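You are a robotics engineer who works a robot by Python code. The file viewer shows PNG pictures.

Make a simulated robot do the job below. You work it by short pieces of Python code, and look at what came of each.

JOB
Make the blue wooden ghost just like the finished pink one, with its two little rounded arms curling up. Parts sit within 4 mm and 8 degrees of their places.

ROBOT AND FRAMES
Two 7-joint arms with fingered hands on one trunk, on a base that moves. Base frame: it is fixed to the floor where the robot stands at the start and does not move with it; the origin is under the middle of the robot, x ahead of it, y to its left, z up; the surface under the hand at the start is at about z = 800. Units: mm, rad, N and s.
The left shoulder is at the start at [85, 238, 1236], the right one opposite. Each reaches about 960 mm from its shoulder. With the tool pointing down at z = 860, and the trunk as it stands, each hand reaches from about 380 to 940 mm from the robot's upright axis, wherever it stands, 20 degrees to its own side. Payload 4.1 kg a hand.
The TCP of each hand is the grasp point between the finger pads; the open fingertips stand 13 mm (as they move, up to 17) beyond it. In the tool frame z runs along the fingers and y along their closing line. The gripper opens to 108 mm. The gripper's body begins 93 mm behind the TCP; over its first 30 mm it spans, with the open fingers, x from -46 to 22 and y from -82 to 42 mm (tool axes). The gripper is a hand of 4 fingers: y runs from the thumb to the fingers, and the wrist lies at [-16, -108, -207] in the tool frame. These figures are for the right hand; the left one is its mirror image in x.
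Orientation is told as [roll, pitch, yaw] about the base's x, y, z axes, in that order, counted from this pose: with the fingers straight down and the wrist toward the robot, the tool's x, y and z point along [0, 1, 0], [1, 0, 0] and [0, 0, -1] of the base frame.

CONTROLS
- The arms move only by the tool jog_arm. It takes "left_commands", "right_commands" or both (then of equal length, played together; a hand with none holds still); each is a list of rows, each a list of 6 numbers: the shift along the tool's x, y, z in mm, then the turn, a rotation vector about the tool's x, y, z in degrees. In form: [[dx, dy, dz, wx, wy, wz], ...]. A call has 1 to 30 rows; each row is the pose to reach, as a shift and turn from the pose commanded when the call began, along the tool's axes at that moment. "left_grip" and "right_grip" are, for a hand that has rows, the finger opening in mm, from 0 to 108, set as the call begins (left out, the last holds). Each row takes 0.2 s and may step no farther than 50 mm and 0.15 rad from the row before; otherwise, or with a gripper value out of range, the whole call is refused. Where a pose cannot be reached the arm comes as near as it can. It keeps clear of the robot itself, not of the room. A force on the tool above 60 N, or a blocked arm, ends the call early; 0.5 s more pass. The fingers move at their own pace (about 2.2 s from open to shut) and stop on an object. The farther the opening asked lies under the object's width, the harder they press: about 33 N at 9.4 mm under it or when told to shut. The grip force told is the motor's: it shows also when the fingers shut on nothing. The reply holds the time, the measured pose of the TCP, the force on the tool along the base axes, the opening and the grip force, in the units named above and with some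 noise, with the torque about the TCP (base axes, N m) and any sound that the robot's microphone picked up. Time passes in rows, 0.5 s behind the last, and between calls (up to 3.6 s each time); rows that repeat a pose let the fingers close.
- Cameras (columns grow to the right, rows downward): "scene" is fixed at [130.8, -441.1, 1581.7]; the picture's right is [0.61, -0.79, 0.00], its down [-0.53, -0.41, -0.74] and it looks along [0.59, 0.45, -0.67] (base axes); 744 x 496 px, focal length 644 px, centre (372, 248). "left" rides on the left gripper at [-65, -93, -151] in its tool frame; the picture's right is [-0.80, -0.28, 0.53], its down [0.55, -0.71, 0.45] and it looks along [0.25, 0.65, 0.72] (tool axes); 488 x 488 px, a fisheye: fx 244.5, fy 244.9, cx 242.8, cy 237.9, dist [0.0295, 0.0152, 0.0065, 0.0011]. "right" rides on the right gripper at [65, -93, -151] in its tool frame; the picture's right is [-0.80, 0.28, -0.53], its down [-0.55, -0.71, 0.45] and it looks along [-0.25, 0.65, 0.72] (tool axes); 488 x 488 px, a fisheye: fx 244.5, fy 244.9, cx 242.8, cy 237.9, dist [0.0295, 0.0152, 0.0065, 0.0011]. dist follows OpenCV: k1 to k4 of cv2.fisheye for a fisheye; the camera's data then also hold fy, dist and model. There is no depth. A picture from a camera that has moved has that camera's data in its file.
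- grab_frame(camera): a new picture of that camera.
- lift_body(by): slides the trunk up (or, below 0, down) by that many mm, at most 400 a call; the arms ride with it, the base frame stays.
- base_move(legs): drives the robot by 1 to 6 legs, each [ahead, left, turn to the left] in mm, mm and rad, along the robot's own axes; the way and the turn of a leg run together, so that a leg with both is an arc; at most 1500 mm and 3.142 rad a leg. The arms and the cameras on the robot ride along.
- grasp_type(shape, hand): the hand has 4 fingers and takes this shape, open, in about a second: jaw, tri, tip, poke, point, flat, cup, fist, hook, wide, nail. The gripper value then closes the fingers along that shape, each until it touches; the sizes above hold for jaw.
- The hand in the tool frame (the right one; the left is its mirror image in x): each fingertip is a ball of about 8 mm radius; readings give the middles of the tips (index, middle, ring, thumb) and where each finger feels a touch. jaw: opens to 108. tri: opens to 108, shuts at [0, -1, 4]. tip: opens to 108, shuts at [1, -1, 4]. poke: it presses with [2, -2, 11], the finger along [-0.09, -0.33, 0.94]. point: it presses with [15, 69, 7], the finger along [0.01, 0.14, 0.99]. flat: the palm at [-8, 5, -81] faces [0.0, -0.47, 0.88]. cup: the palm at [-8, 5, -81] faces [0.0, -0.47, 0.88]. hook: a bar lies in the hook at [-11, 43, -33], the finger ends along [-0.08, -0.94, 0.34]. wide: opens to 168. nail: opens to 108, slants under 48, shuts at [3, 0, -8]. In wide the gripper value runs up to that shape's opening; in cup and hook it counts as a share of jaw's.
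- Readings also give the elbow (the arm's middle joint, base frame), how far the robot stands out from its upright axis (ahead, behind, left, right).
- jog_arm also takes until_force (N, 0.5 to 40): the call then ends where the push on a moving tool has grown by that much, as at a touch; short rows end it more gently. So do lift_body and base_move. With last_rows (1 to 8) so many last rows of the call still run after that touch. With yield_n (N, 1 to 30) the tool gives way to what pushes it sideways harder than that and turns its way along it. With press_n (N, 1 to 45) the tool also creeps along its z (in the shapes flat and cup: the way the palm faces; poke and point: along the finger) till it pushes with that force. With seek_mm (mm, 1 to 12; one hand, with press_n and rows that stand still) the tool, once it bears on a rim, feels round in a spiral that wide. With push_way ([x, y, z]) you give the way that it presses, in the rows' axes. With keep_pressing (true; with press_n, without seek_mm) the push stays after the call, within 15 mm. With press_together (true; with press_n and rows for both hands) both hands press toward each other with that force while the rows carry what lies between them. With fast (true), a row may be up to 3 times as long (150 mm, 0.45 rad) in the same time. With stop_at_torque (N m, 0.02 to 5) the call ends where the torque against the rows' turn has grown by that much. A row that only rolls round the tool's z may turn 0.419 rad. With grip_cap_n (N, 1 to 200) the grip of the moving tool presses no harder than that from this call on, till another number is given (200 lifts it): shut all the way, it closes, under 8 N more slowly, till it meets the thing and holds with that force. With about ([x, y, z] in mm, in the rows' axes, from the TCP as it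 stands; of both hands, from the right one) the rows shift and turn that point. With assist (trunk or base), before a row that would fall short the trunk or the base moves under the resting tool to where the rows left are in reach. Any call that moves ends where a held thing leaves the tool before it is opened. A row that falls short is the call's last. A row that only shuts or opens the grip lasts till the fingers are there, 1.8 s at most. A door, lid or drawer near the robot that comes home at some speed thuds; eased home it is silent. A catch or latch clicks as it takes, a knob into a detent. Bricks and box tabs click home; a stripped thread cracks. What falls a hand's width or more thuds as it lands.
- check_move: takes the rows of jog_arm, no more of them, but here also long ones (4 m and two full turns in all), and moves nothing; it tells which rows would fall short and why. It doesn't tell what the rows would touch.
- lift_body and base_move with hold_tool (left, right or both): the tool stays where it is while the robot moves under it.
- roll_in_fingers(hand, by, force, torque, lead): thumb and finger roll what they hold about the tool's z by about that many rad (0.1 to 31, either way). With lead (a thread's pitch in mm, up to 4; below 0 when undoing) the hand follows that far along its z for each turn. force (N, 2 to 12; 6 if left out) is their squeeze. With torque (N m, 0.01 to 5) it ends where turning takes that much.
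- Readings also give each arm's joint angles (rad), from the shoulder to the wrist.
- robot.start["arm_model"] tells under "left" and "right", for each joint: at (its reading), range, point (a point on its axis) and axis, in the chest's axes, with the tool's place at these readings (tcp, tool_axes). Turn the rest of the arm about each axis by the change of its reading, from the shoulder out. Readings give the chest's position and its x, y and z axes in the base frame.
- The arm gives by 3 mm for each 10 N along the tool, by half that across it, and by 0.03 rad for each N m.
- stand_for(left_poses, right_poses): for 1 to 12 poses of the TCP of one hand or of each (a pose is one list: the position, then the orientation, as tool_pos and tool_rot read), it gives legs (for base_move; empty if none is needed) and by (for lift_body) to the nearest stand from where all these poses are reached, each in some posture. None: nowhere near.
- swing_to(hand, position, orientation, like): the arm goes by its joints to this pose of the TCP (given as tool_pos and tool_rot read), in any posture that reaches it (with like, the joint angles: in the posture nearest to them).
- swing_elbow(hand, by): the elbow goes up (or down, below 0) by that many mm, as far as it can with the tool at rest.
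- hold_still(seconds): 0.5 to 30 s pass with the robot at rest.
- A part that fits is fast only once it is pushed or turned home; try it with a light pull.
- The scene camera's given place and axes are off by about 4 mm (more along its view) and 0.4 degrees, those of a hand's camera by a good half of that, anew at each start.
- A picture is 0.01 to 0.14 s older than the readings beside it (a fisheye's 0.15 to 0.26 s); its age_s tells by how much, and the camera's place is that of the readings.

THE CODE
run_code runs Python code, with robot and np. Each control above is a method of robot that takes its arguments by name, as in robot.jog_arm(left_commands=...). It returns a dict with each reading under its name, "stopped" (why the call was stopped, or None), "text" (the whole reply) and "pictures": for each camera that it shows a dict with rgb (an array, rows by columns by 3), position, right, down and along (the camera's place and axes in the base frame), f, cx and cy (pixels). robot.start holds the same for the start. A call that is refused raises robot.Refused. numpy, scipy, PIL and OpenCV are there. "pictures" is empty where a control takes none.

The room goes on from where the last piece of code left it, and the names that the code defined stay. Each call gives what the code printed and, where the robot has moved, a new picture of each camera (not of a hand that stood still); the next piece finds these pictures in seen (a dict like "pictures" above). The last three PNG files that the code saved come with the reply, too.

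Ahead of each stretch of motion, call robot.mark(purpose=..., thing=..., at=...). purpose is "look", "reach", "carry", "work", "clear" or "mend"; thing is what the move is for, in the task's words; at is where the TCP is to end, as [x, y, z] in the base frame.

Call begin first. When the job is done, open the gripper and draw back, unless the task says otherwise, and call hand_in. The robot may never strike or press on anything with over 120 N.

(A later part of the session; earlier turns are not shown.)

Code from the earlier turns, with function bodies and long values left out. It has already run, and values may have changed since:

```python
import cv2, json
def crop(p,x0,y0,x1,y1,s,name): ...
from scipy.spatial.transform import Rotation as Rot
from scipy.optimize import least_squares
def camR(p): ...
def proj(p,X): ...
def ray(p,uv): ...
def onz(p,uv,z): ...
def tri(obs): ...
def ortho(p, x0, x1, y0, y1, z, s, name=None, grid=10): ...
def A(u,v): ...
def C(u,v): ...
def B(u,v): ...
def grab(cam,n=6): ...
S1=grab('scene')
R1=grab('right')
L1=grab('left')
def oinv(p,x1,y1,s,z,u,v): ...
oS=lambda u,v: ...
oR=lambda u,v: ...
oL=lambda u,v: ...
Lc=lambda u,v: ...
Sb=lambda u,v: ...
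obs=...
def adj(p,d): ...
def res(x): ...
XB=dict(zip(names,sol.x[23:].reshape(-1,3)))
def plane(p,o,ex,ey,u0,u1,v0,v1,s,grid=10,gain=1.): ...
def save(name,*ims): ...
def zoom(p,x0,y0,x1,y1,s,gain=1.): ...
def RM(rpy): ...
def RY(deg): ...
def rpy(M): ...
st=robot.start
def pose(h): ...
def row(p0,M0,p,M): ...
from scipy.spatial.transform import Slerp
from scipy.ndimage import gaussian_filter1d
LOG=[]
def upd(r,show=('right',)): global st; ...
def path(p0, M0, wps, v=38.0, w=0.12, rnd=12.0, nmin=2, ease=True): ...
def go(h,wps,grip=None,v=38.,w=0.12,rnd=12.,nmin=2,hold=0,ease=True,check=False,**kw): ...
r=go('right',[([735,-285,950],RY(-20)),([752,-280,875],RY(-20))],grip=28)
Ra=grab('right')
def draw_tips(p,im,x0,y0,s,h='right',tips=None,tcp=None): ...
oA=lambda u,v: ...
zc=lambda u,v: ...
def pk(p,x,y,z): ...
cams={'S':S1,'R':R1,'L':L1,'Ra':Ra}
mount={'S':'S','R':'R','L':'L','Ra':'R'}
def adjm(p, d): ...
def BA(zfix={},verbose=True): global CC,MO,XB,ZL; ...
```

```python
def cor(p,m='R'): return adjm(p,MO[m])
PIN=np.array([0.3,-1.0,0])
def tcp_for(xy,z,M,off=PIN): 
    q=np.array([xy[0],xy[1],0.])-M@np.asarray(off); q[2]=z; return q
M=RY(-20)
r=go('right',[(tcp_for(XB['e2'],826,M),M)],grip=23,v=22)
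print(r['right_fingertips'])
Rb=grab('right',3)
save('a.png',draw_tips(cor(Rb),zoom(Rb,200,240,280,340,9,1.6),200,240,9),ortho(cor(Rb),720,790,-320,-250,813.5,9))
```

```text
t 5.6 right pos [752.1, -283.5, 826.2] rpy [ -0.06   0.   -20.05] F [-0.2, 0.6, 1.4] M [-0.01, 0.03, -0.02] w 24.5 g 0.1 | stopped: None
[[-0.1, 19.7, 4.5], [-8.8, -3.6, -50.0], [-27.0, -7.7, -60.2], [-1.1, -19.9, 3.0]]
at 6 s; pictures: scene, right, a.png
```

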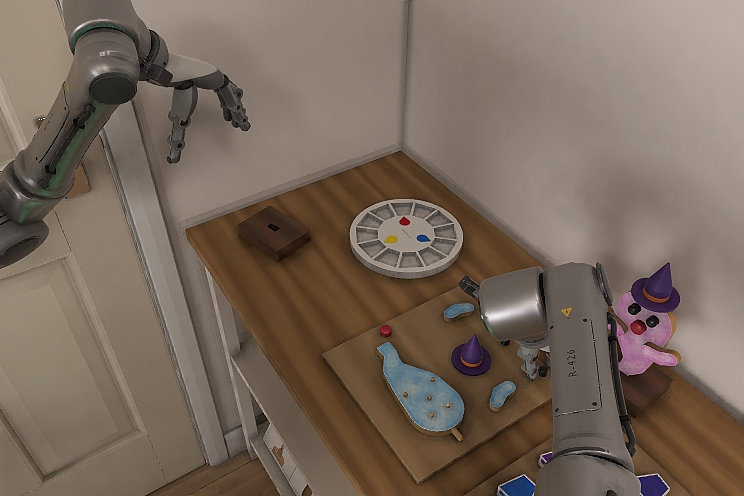

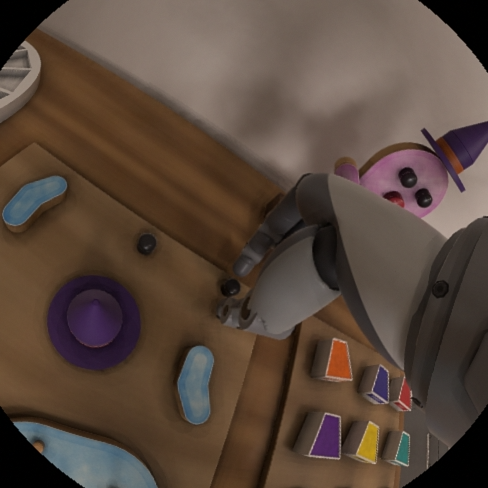

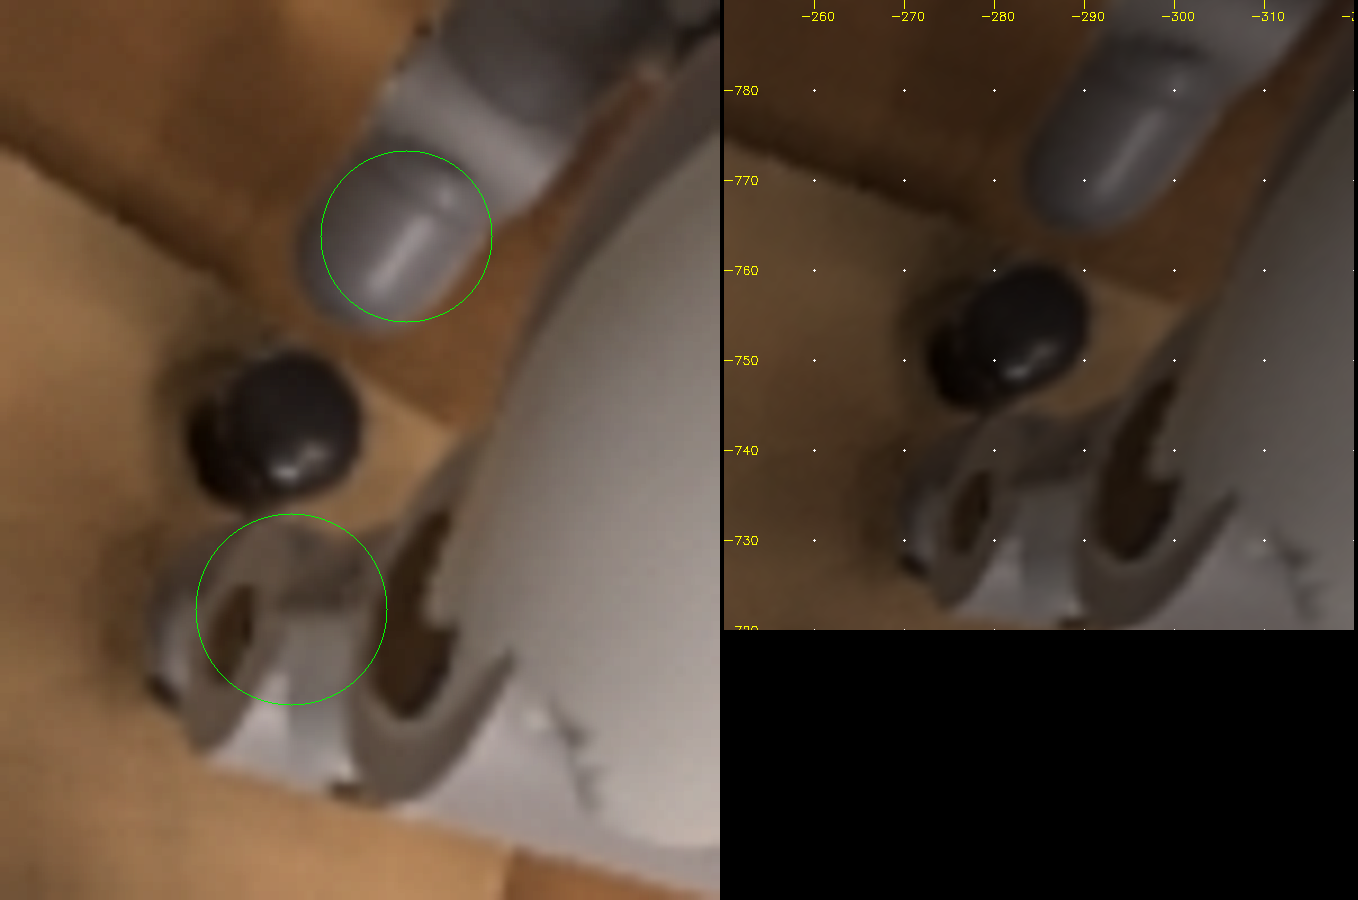

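```python
r=go('right',[([752.5,-282.7,815],RY(-20))],v=1.6,ease=False,until_force=2.5)
print(r['text'][-900:]); print(r['right_fingertips'])
```

```text
t 7.2 right pos [752.5, -283.3, 820.6] rpy [ -0.06   0.11 -20.05] F [-0.4, -0.1, 1.3] M [0.04, 0.05, 0.0] w 24.9 g 0.1 | stopped: stopped in row 6 (right hand): the force on the tool changed by as much as was asked; the commanded pose now lies on the row's line, as far along as the tool got
820.6]
right_tool_rot: [-0.001, 0.002, -0.35]
right_wrist_force: [-0.4, -0.1, 1.3]
right_moment: [0.04, 0.05, 0.0]
right_gripper_width: 24.9
right_grasp_force: 0.1
right_shape: tip
right_fingertips: [[-0.1, 19.7, 4.5], [-8.8, -3.6, -50.0], [-27.0, -7.7, -60.2], [-1.1, -19.9, 3.0]]
right_touch: [-, -, -, [2.7, -23.5, 12.9]]
right_joint angles: [0.833, 0.754, -0.731, 1.279, -2.578, 1.182, -2.197]
right_elbow: [362.3, -445.8, 1068.8]
right joints allow a turn about the tool's z of: [1.396, -0.524]
trunk travel left (down, up): [-736.0, 204.0]
robot x, y, heading: [3.2, 1.2, 0.001]
stands out: [801.0, 289.0, 468.0, 528.0]
chest position: [5.3, 0.2, 1229.9]
chest axes: [[1.0, 0.0, -0.0045], [0.0, 1.0, 0.0003], [0.0045, -0.0003, 1.0]]
stopped in row 6 (right hand): the force on the tool changed by as much as was asked; the commanded pose now lies on the row's line, as far along as the tool got
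[[-0.1, 19.7, 4.5], [-8.8, -3.6, -50.0], [-27.0, -7.7, -60.2], [-1.1, -19.9, 3.0]]
at 7 s; pictures: scene, right
```

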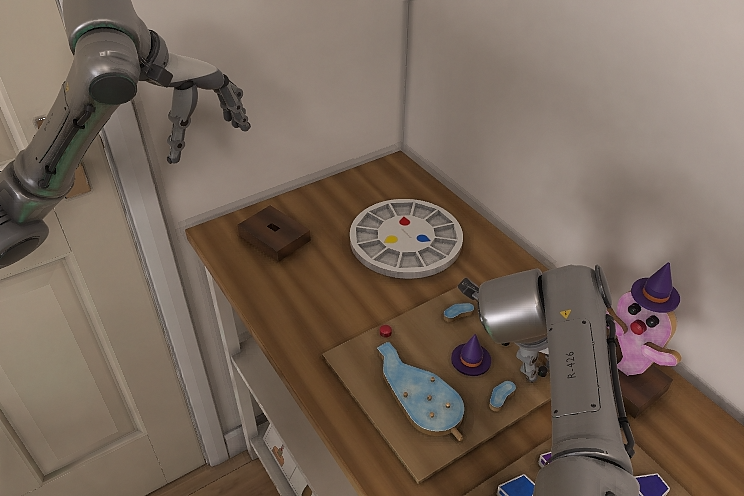

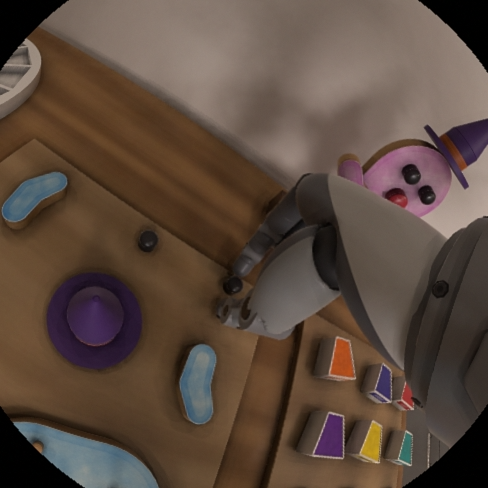

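```python
def info(r,h='right'):
    print(' tips',r[h+'_fingertips'][0],r[h+'_fingertips'][3],[l for l in r['text'].split('\n') if l.startswith(h+'_touch') or 'sound' in l or 'heard' in l]); 
    L=r['text'].split('\n'); i=[k for k,l in enumerate(L) if l.startswith('chest axes')]
    if i: print(' ',L[i[0]+1:])
r=upd(robot.jog_arm(right_commands=[[0,0,-0.4,0,0,0]]*3,right_grip=0,grip_cap_n=8)); info(r)
Rc=grab('right',3)
save('a.png',draw_tips(Rc,zoom(Rc,200,240,280,340,9,1.8),200,240,9),zoom(grab('scene',2),510,340,570,400,12,1.6))
```

```text
t 9.1 right pos [752.5, -283.2, 821.0] rpy [ -0.06   0.   -20.05] F [-0.1, -0.1, 2.0] M [0.01, -0.03, -0.03] w 9.5 g 3.7 | stopped: None
 tips [1.0, 12.4, 4.1] [0.5, -12.4, 2.1] ['right_touch: [[1.0, 9.8, 7.2], -, -, [0.3, -5.2, 4.6]]']
  []
at 9 s; pictures: scene, right, a.png
```

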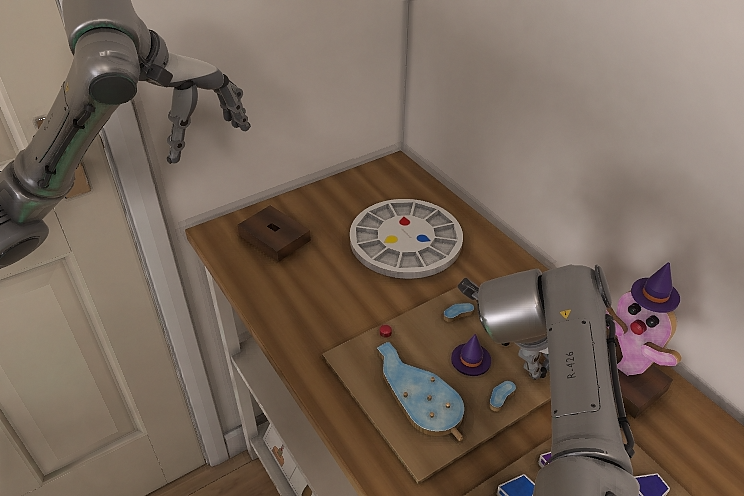

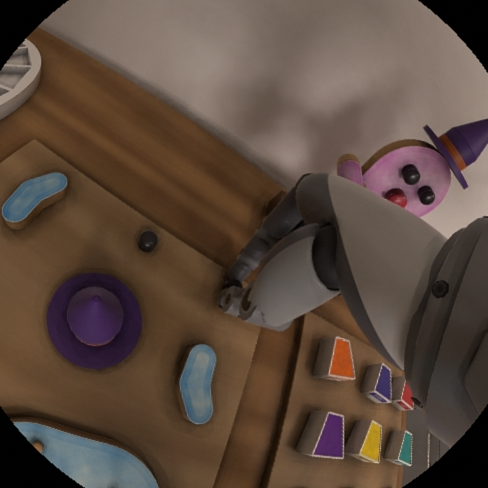

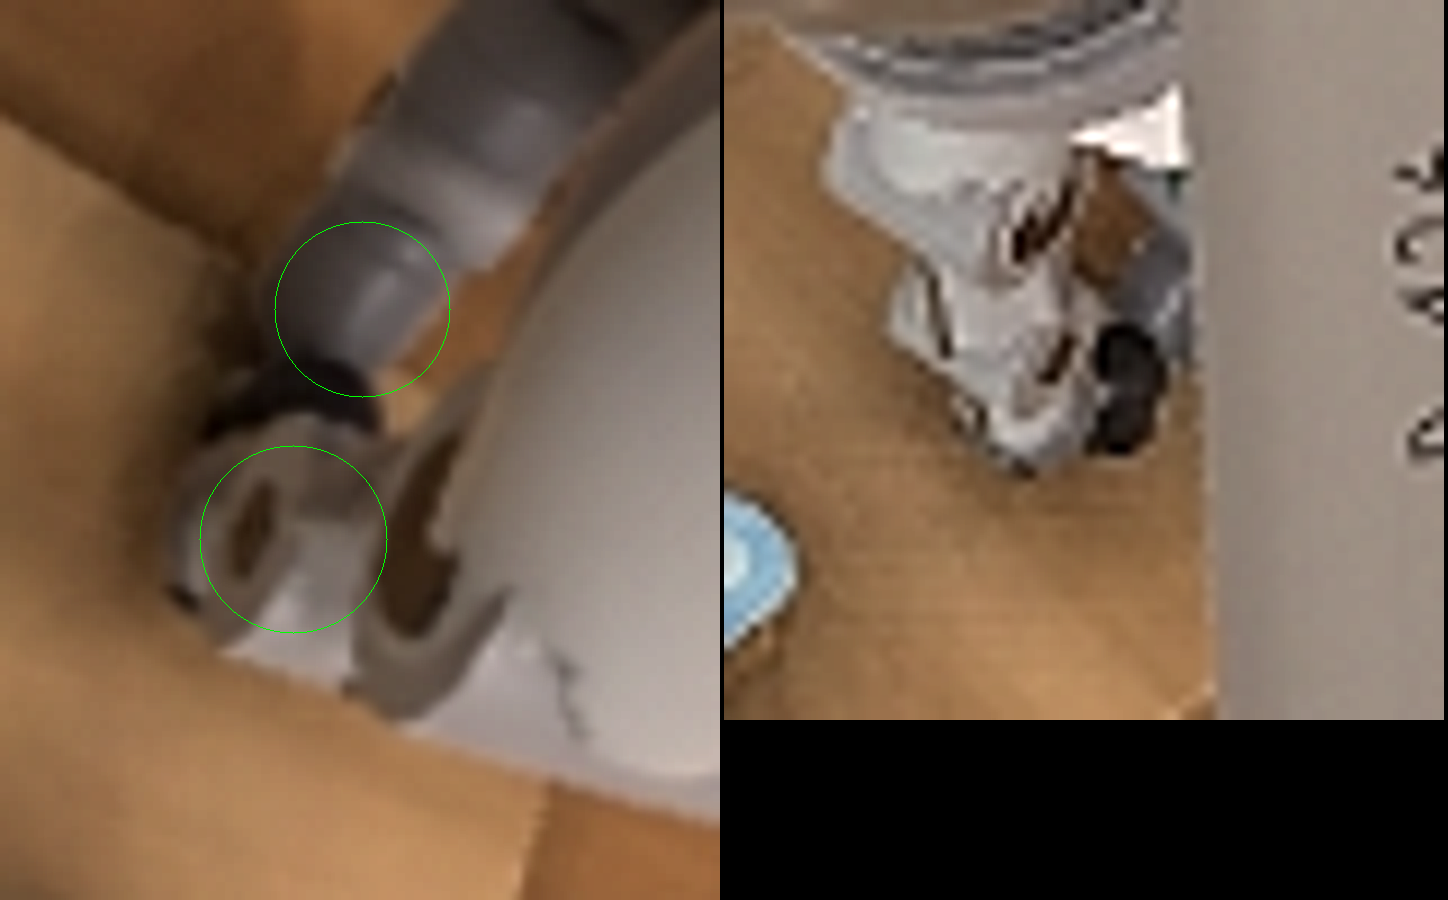

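```python
robot.mark(purpose='carry',thing='first black eye',at=[610,-206,833])
p0,M0=pose('right'); M=RY(10)
r=go('right',[(p0+[0,0,30],M0),([700,-258,878],RY(-8)),(tcp_for(XB['dE1'],872,M,[0.7,0.7,0])+[4,-3,0],M)],v=30); info(r)
Rd=grab('right',4)
save('a.png',draw_tips(Rd,zoom(Rd,120,240,280,400,6,1.5),120,240,6),zoom(grab('scene',2),400,340,480,420,8,1.6))
save('b.png',ortho(Rd,550,680,-250,-110,826.5,8))
```

```text
t 11.0 right pos [667.7, -240.9, 875.9] rpy [-0.11  0.   -1.43] F [-0.9, 0.0, -0.4] M [0.02, 0.01, 0.0] w 0.0 g 2.1 | stopped: stopped in row 8 (right hand): the held thing left the tool; the commanded pose is now the measured one
 tips [1.0, 9.0, 4.7] [1.4, -7.4, 4.2] []
  ['stopped in row 8 (right hand): the held thing left the tool; the commanded pose is now the measured one']
at 11 s; pictures: scene, right, a.png, b.png
```

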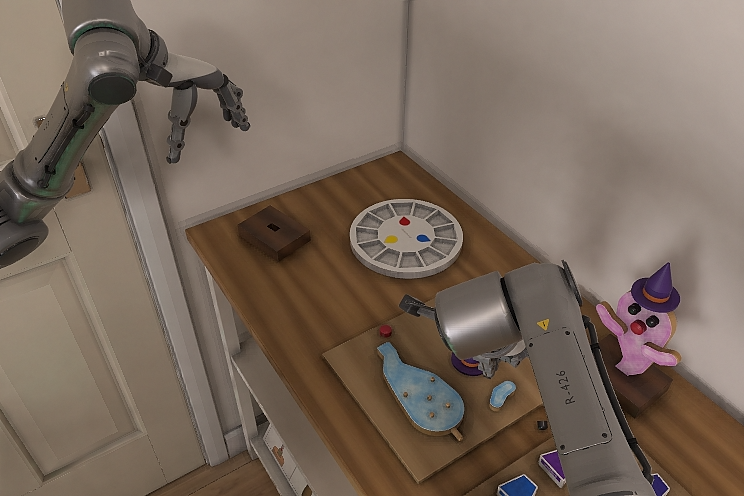

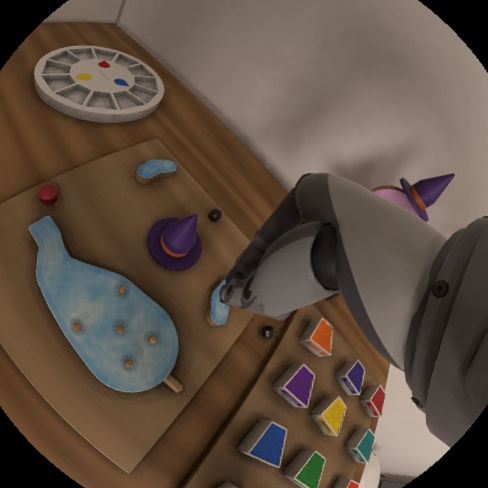

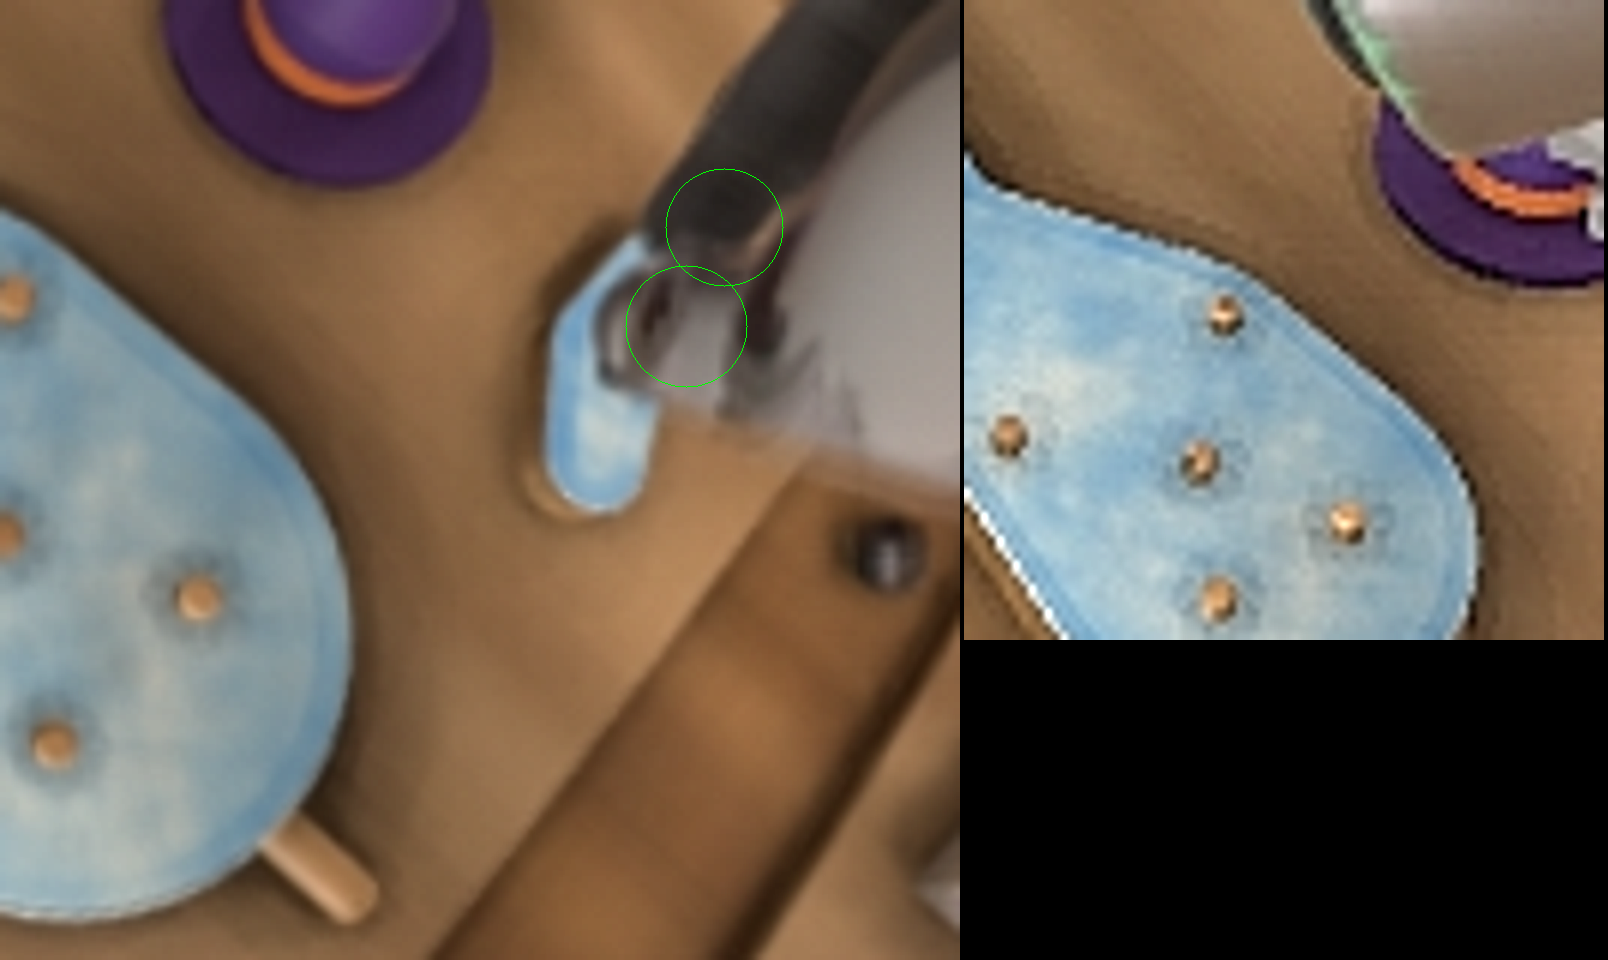

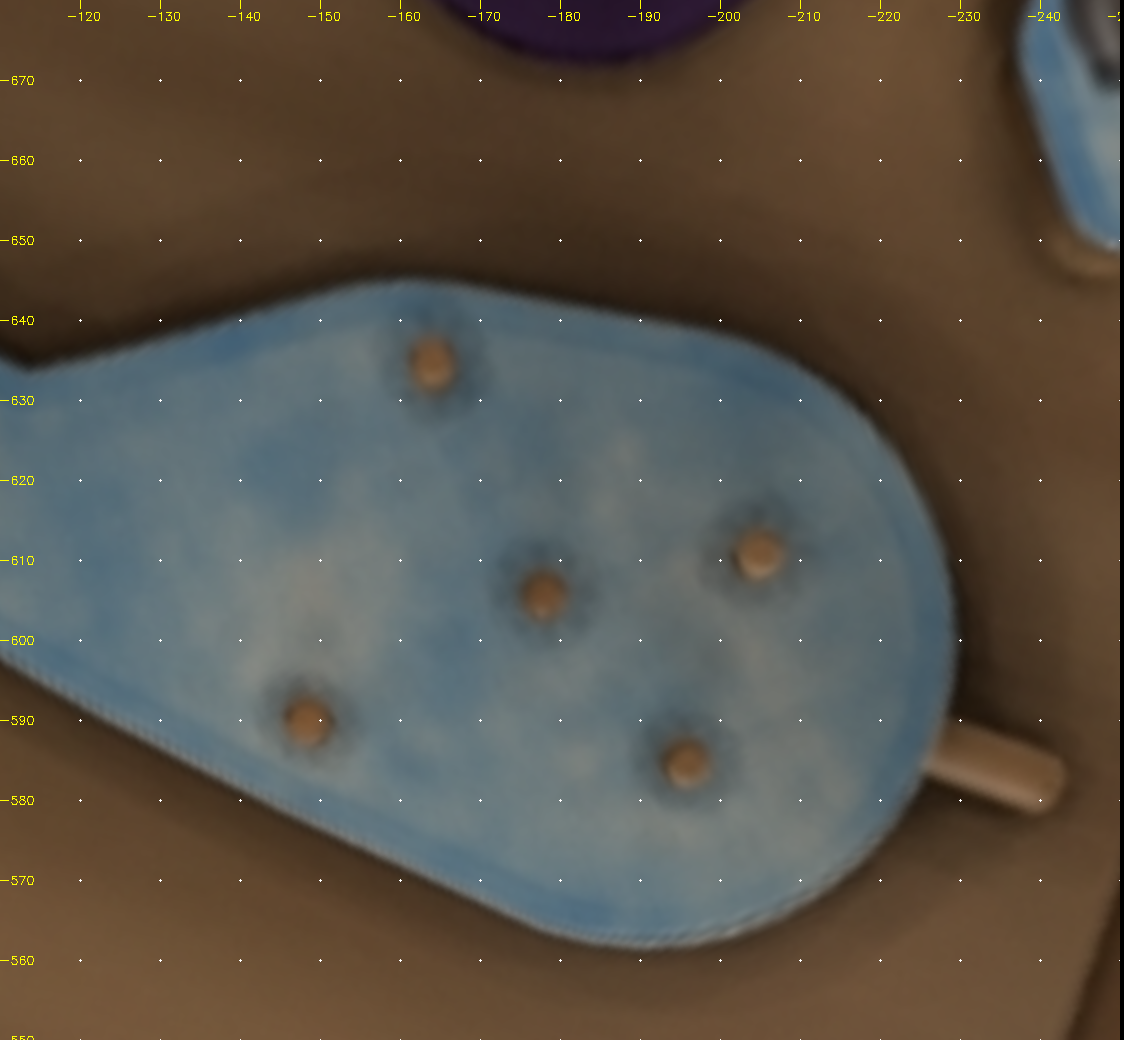

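```python
Rd=grab('right',1); Sd=grab('scene',1)
Rd2=grab('right',5); Sd2=grab('scene',5)
print(Rd['position'],Rd2['position'],Rd2['sd'])
save('a.png',zoom(Rd,245,310,295,360,12,2.2),zoom(Rd2,245,310,295,360,12,2.2))
save('b.png',zoom(Sd,520,400,570,450,12,2.2),zoom(Sd2,520,400,570,450,12,2.2))
print(r['text'])
```

```text
[ 573.6 -172.  1027.6] [ 573.6 -172.  1027.6] [0. 0. 0.]
t: 11.0
left_tool_pos: [632.4, 239.4, 1073.7]
left_tool_rot: [0.001, 0.003, 0.001]
left_wrist_force: [0.4, -0.3, 0.1]
left_moment: [-0.02, -0.02, -0.01]
left_gripper_width: 107.5
left_grasp_force: 0.0
left_shape: jaw
left_fingertips: [[-8.9, 60.0, 3.9], [9.8, 61.2, 3.8], [27.7, 62.3, -0.2], [7.0, -60.5, 1.9]]
left_joint angles: [0.737, 0.532, -0.25, 2.135, 0.529, -2.019, 0.696]
left_elbow: [359.0, 389.9, 1013.8]
right_tool_pos: [667.7, -240.9, 875.9]
right_tool_rot: [-0.002, 0.0, -0.025]
right_wrist_force: [-0.9, 0.0, -0.4]
right_moment: [0.02, 0.01, 0.0]
right_gripper_width: 0.0
right_grasp_force: 2.1
right_shape: tip
right_fingertips: [[1.0, 9.0, 4.7], [-9.9, -5.2, -50.9], [-26.9, -7.5, -60.4], [1.4, -7.4, 4.2]]
right_joint angles: [0.778, 0.93, -0.749, 1.684, -2.414, 1.21, -2.313]
right_elbow: [326.7, -498.2, 1094.7]
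right joints allow a turn about the tool's z of: [5.585, -0.524]
trunk travel left (down, up): [-737.0, 203.0]
robot x, y, heading: [3.2, 1.2, 0.001]
stands out: [714.0, 289.0, 468.0, 583.0]
chest position: [5.6, -0.0, 1229.9]
chest axes: [[1.0, -0.0002, -0.0053], [0.0002, 1.0, 0.0002], [0.0053, -0.0002, 1.0]]
stopped in row 8 (right hand): the held thing left the tool; the commanded pose is now the measured one
at 11 s; pictures: a.png, b.png
```

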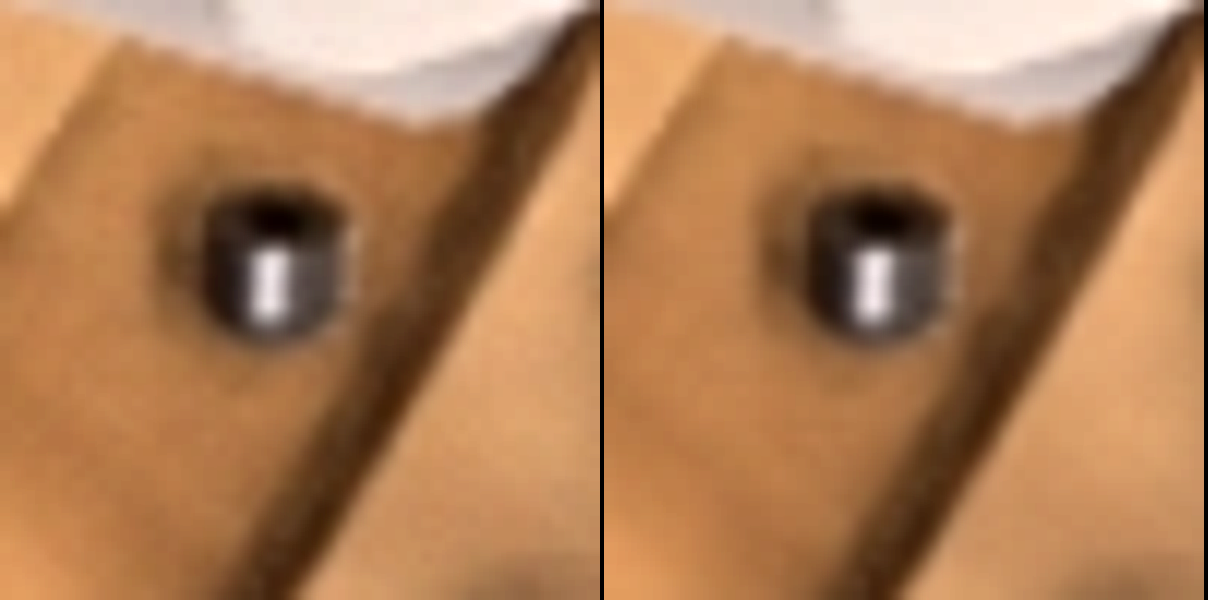

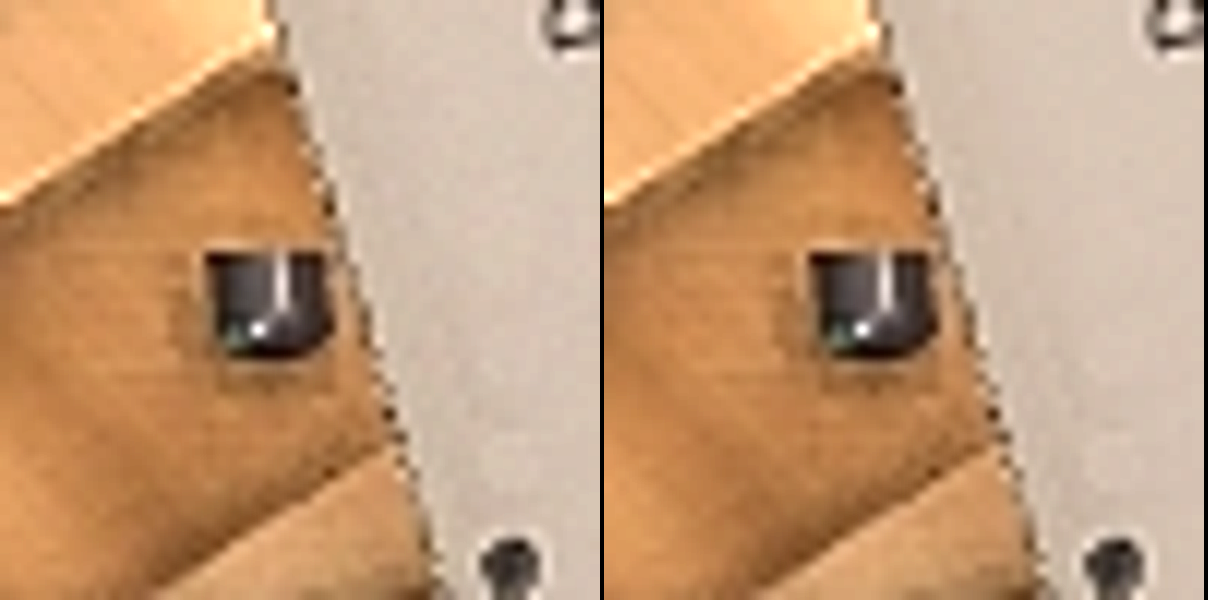

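```python
def blob(p,X,z,rad,mode,s=8,show=None):
    # centre of a round thing in the picture, seeded by its 3D guess
    im=plane(p,[X[0],X[1],z],[0,-1,0],[1,0,0],-rad,rad,-rad,rad,s,grid=0).astype(float)
    if mode=='dowel': f=im[...,0]-im[...,2]
    elif mode=='dark': f=-im[...,0]
    elif mode=='red': f=im[...,0]-1.5*im[...,1]
    elif mode=='purple': f=im[...,2]-im[...,1]
    f=cv2.GaussianBlur(f,(0,0),1.5); lo,hi=np.percentile(f,30),np.percentile(f,97)
    m=(f>(lo+hi)/2).astype(np.uint8); n,lab,stt,cen=cv2.connectedComponentsWithStats(m)
    k=1+np.argmax(stt[1:,4]); cnt=max(cv2.findContours((lab==k).astype(np.uint8),cv2.RETR_EXTERNAL,cv2.CHAIN_APPROX_NONE)[0],key=len)
    mm=cv2.moments(cv2.convexHull(cnt)); c=np.array([mm['m10'],mm['m01']])/mm['m00']+.5
    W=np.array([X[0]+rad-c[1]/s,X[1]+rad-c[0]/s,z])
    if show is not None:
        o=np.clip(im*1.6,0,255).astype(np.uint8); cv2.drawContours(o,[cv2.convexHull(cnt)],0,(0,255,0),1); show.append(o)
    return proj(p,W),W,2*np.sqrt(mm['m00']/np.pi)/s
cams['Rd']=Rd2; mount['Rd']='R'; cams['Rb']=Rb; mount['Rb']='R'; sh=[]
for n in ['dA','dB','dN','dE1','dE2']:
    uv,W,d=blob(Rd2,XB[n]+[1,1,0],826.3,8,'dowel',show=sh); obs[n][1]['Rd']=uv; print(n,W,d)
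for c,p in (('Rd',Rd2),('Rb',Rb),('Ra',Ra)):
    uv,W,d=blob(p,XB['e1'],813.5,14,'dark',show=sh); obs['e1'][1][c]=uv; print(c,W,d)
save('a.png',*sh)
save('b.png',zoom(Rb,15,125,55,165,12,1.8),zoom(Rd2,135,120,175,160,12,1.8),zoom(Rd2,110,450,150,488,12,1.8))
save('c.png',zoom(Rd2,15,175,75,245,12,1.8),zoom(Rb,340,120,488,230,6,1.3))
```

```text
dA [ 634.52 -163.45  826.3 ] 6.175556917266282
dB [ 590.   -147.89  826.3 ] 5.897063257722367
dN [ 605.66 -177.39  826.3 ] 5.983303018545292
dE1 [ 610.6  -204.17  826.3 ] 6.216494962557345
dE2 [ 584.78 -195.16  826.3 ] 5.8163882771846485
Rd [ 771.16 -207.66  813.5 ] 17.83817443463358
Rb [ 772.56 -209.05  813.5 ] 16.563012587410277
Ra [ 772.31 -209.11  813.5 ] 16.677922670552135
at 11 s; pictures: a.png, b.png, c.png
```

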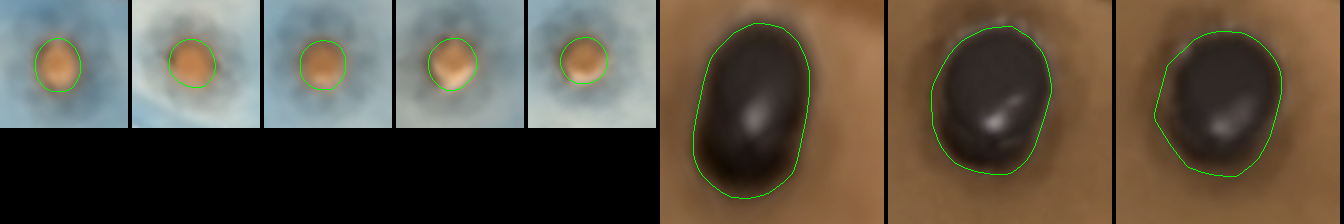

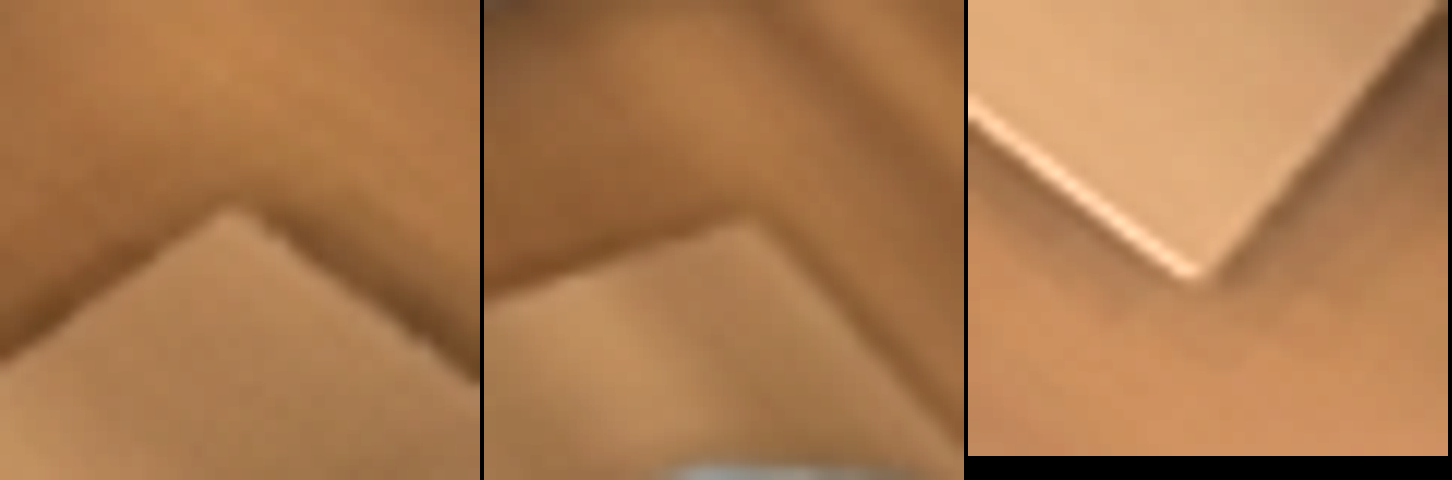

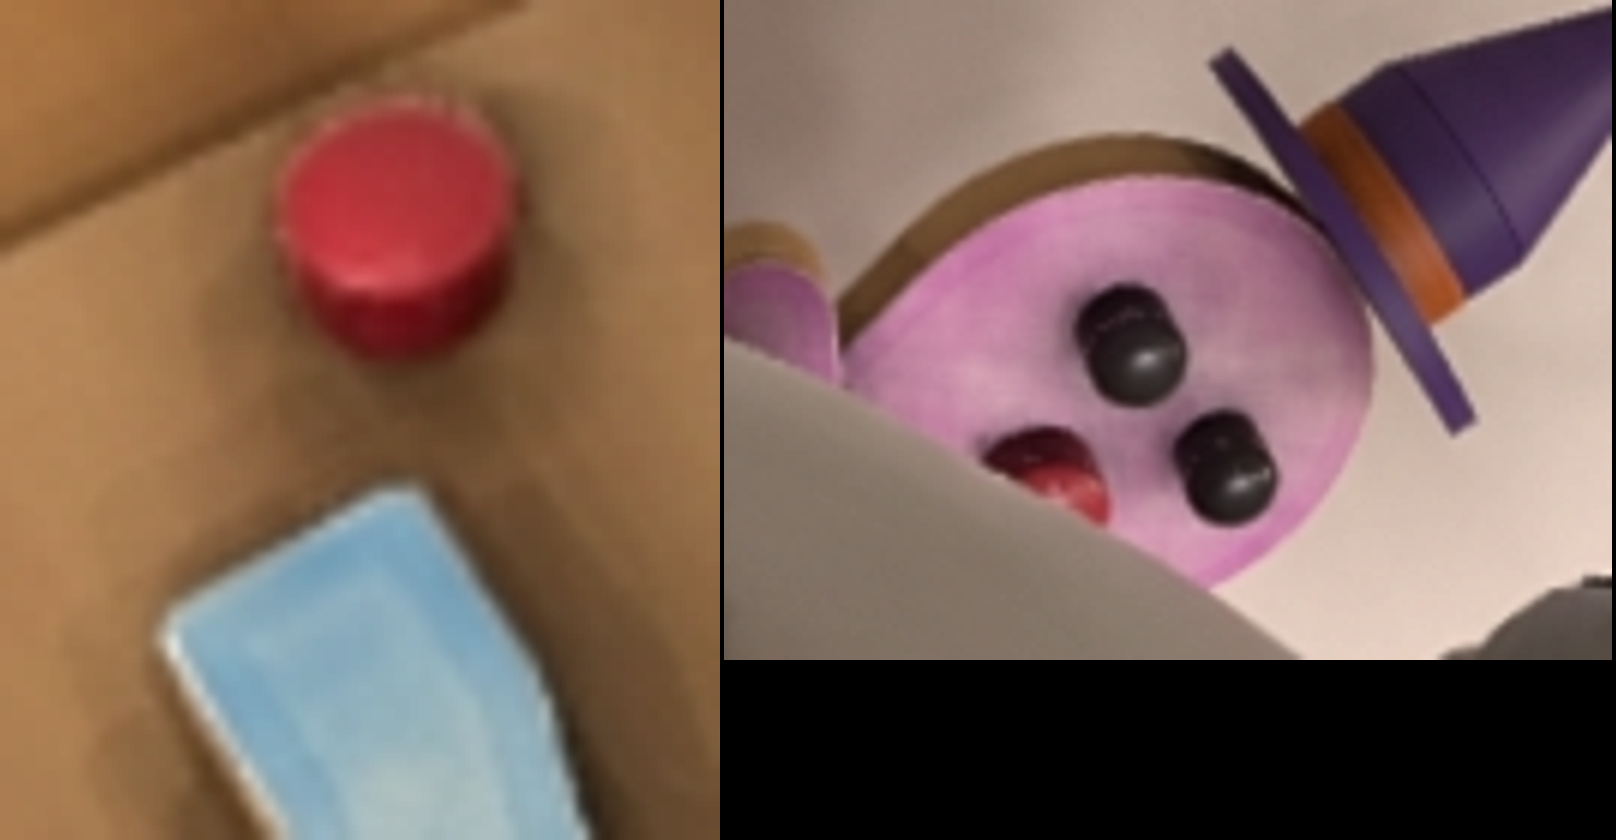

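```python
zp=lambda x0,y0,s,u,v: np.array([x0+u/s-.5,y0+v/s-.5])
obs['cFL'][1]['Rb']=zp(15,125,12,234,204); obs['cFL'][1]['Rd']=zp(135,120,12,745-484,217); obs['cNR'][1]['Rd']=zp(110,450,12,1200-968,270); obs['cFL'][1]['Ra']=zp(25,165,12,213,173)
obs['t1'][1]['Rd']=zp(15,175,12,163,622); obs['t2'][1]['Rd']=zp(15,175,12,411,480)
obs['nose'][1]['Rd']=zp(15,175,12,397,200)
for n,X in (('dA',0),('dN',0),('dE1',0)):
    pass
BA({'b':(807.7,.3)})
Sd2c=cor(Sd2,'S'); Rdc=CC['Rd']
print(tri([(Sd2c,zp(520,400,12,268,300)),(Rdc,zp(245,310,12,276,265))]))
print('hole',tri([(Sd2c,zp(520,400,12,268,254)),(Rdc,zp(245,310,12,276,216))]))
print('dome',tri([(Sd2c,zp(520,400,12,272,360)),(Rdc,zp(245,310,12,272,330))]))
```

```text
cost 36.06584038081305 {'S': array([-1.08, -1.39, -0.62,  0.14,  0.12,  0.08]), 'R': array([ 0.89,  1.29, -1.63, -0.14,  0.17, -0.04]), 'L': array([ 0.28,  0.18, -0.91, -0.05,  0.1 ,  0.02])} {'b': np.float64(807.6), 'd': np.float64(827.0), 'e': np.float64(814.1), 'g': np.float64(819.7), 'h': np.float64(813.3), 's': np.float64(828.5)}
cFL [835.87 -88.   807.67] {'S': [0.1, -0.4], 'R': [-0.1, -0.4], 'L': [-0.3, 0.3], 'Ra': [0.4, 0.3], 'Rb': [-0.3, 0.1], 'Rd': [0.2, 0.1]}
cFR [ 751.61 -323.    807.65] {'S': [0.0, 0.3], 'R': [-0.0, -0.3]}
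cNR [ 498.87 -233.88  807.57] {'S': [0.3, -0.3], 'R': [-0.1, -0.2], 'Rd': [-0.0, 0.3]}
cNL [581.21   0.51 807.62] {'S': [0.0, -0.1], 'L': [0.1, 0.1]}
t1 [634.29 -64.33 819.73] {'S': [-0.3, 0.3], 'R': [-0.0, 0.1], 'L': [-0.2, -0.8], 'Rd': [-0.2, 0.0]}
t2 [654.7  -71.5  819.77] {'S': [-0.1, 0.1], 'R': [0.1, 0.2], 'L': [-0.2, -0.0], 'Rd': [0.0, -0.0]}
nose [674.36 -51.24 816.42] {'S': [0.1, 0.2], 'R': [-0.1, -0.3], 'L': [-0.0, -0.2], 'Rd': [-0.1, 0.0]}
e1 [ 770.47 -210.08  814.04] {'S': [-0.2, 0.1], 'R': [-0.3, 0.0], 'L': [0.7, 0.3], 'Ra': [0.1, -0.3], 'Rd': [0.1, -0.2], 'Rb': [0.1, -0.1]}
e2 [ 751.97 -282.85  814.12] {'S': [0.1, 0.2], 'R': [0.0, 0.1], 'Ra': [-0.2, -0.1]}
s1 [782.9  302.96 828.5 ] {'S': [-0.3, 0.2], 'L': [-0.0, -0.4]}
s2 [773.6  194.96 828.48] {'S': [-0.4, -0.1], 'L': [0.2, -0.4]}
s3 [696.36 198.5  828.55] {'S': [1.3, -0.2], 'L': [-0.2, 1.3]}
slot [739.21 252.16 828.49] {'S': [-0.2, -0.1], 'L': [0.1, -0.1]}
dA [ 633.12 -165.46  827.01] {'S': [-0.2, 0.1], 'R': [-0.1, 0.4], 'Ra': [-0.0, -0.1], 'Rd': [0.1, -0.1]}
dB [ 588.41 -149.68  826.99] {'S': [0.1, 0.0], 'R': [-0.1, 0.2], 'Rd': [-0.0, -0.1]}
dN [ 604.14 -179.32  827.02] {'S': [-0.1, 0.3], 'R': [0.1, 0.2], 'Ra': [-0.1, -0.0], 'Rd': [0.0, -0.2]}
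dE1 [ 609.   -206.39  826.94] {'S': [-0.3, -0.3], 'R': [0.2, 0.1], 'Ra': [-0.0, 0.1], 'Rd': [0.2, 0.0]}
dE2 [ 583.01 -197.22  826.98] {'S': [-0.1, -0.0], 'R': [-0.0, -0.2], 'Rd': [0.1, 0.1]}
pn [ 805.   -374.53  925.06] {'S': [0.2, -0.2], 'R': [-0.3, 0.3]}
pe [ 800.91 -388.35  950.99] {'S': [0.1, -0.2], 'R': [-0.3, 0.2]}
hattip [ 708.18 -186.51  868.53] {'S': [-0.1, 0.2], 'R': [1.1, -0.3], 'Ra': [-0.3, 0.2]}
brim [ 708.61 -186.29  813.27] {'S': [-0.1, -0.0], 'R': [0.0, 0.1], 'Ra': [0.1, -0.0]}
(array([ 671.74, -322.57,  808.97]), [array([ 0.1, -0.1]), array([-0.1,  0.2])])
hole (array([ 675.65, -320.09,  810.95]), [array([-0.,  0.]), array([ 0., -0.])])
dome (array([ 666.93, -326.02,  805.82]), [array([ 0.1, -0.1]), array([-0.1,  0.1])])
at 11 s; pictures: none, as the robot has not moved
```

```python
robot.mark(purpose='reach',thing='second black eye',at=[770,-210,818])
r=upd(robot.grasp_type(shape='nail',hand='right')); info(r)
M=RY(15)
r=go('right',[([750,-228,876],RY(10)),(tcp_for(XB['e1'],838,M,[1.5,0,0]),M)],grip=24,v=20); info(r)
Re=grab('right',4); Re=grab('right',3)
save('a.png',draw_tips(cor(Re),zoom(Re,190,240,280,340,9,1.8),190,240,9),zoom(grab('scene',2),470,300,540,370,10,1.6))
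```

```text
t 12.3 right pos [666.9, -241.0, 875.7] rpy [-0.17 -0.11 -1.38] F [0.2, -0.1, 1.1] M [0.01, -0.02, 0.0] w 101.5 g 0.1 | stopped: None
 tips [-0.2, 59.9, 4.0] [-6.5, -56.2, 3.4] []
  []
t 14.7 right pos [771.5, -209.9, 838.8] rpy [-0.06  0.4  15.18] F [-0.2, -0.6, 0.6] M [-0.01, 0.01, 0.03] w 25.3 g 0.2 | stopped: None
 tips [2.0, 18.8, -6.9] [-0.4, -21.9, -8.8] []
  []
at 15 s; pictures: scene, right, a.png
```

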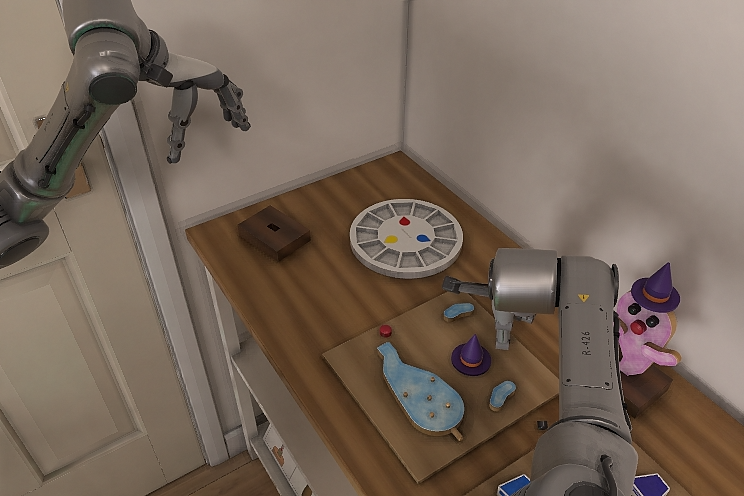

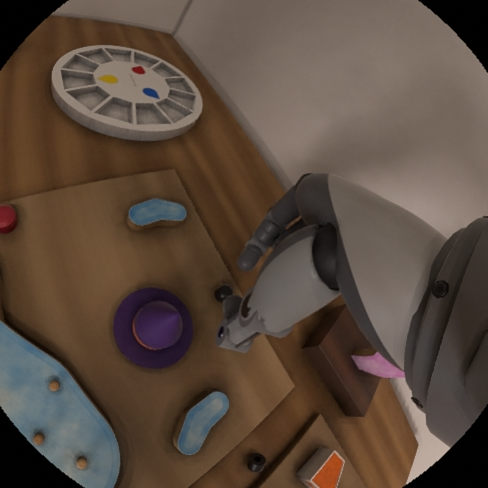

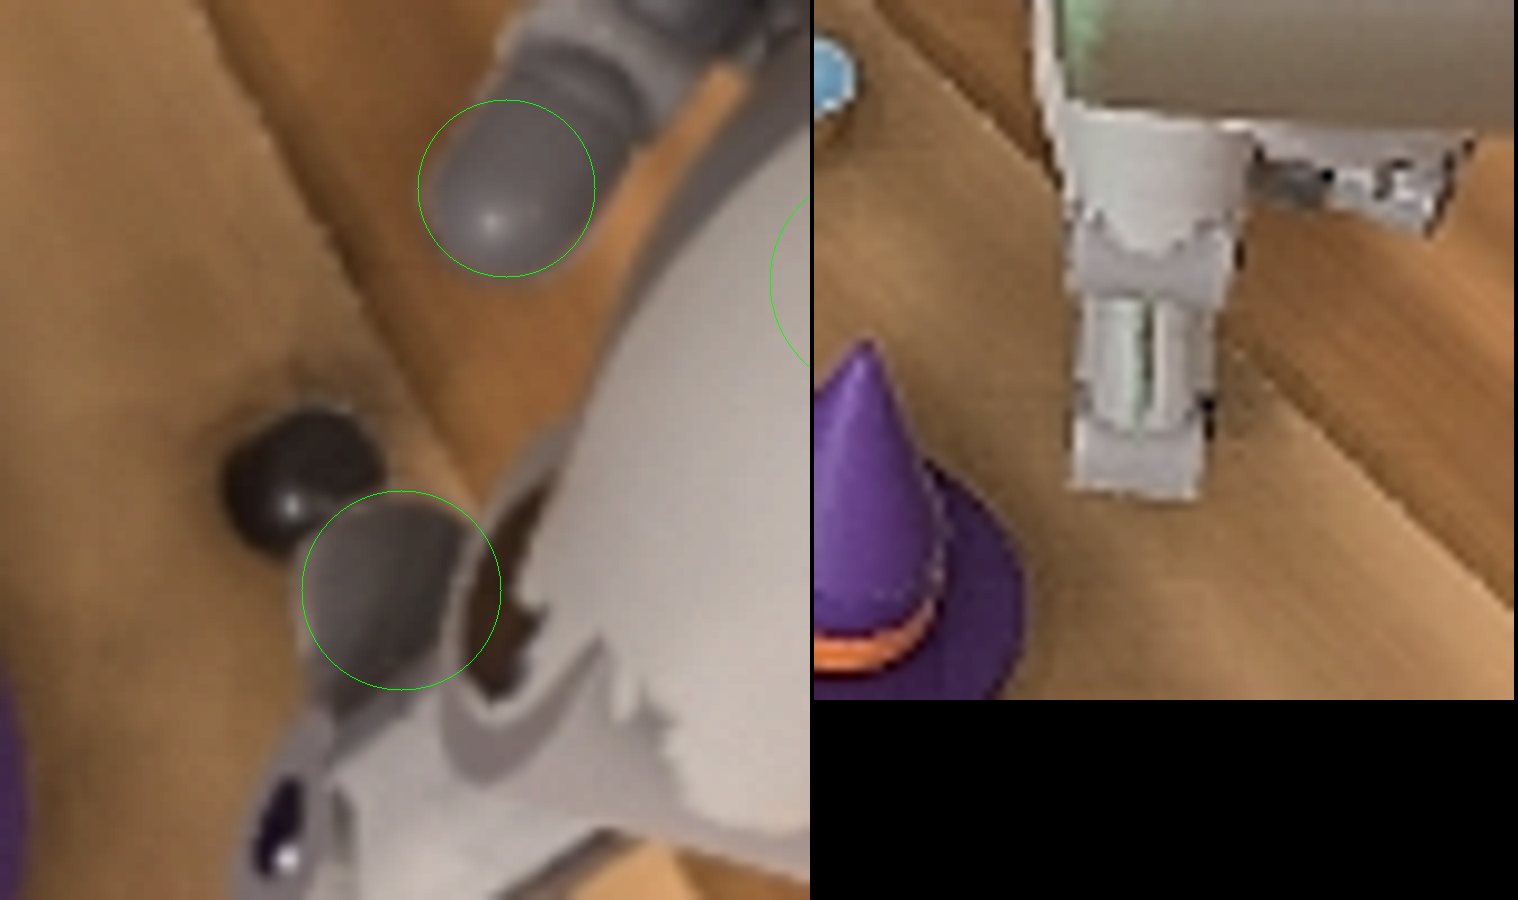

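```python
def draw_cyl(p,im,x0,y0,s,c,r,z0,z1,col=(0,255,255)):
    a=np.linspace(0,2*np.pi,40)
    for z in (z0,z1):
        uv=proj(p,np.stack([c[0]+r*np.cos(a),c[1]+r*np.sin(a),np.full_like(a,z)],1)); cv2.polylines(im,[((uv-[x0,y0]+.5)*s).astype(np.int32)],True,col,1)
    return im
im0=draw_cyl(cor(Re),zoom(Re,205,270,250,315,12,1.8),205,270,12,XB['e1'],6.5,807.7,816.7)
M=RY(15); q=tcp_for(XB['e1'],814.5,M,[1.7,-0.7,0])
r=go('right',[(q,M)],v=14,ease=False); info(r)
r=upd(robot.jog_arm(right_commands=[[0,0,0,0,0,0]]*4,press_n=3)); info(r)
Rf=grab('right',3)
save('a.png',im0,draw_tips(cor(Rf),zoom(Rf,190,240,280,340,9,1.8),190,240,9))
```

```text
t 15.6 right pos [770.1, -212.4, 814.0] rpy [ 0.06 -0.17 15.3 ] F [-1.1, 0.6, 0.6] M [0.0, -0.01, 0.02] w 24.5 g 0.1 | stopped: None
 tips [1.3, 19.8, -6.8] [0.1, -20.9, -9.3] []
  []
t 16.7 right pos [771.8, -212.5, 809.8] rpy [ 0.06 -0.17 15.3 ] F [0.0, -0.4, 1.1] M [-0.01, -0.01, 0.0] w 24.7 g 0.0 | stopped: None
 tips [2.3, 19.6, -7.4] [0.1, -20.9, -9.3] ['right_touch: [[6.2, 17.3, 1.0], -, -, -]']
  []
at 17 s; pictures: scene, right, a.png
```

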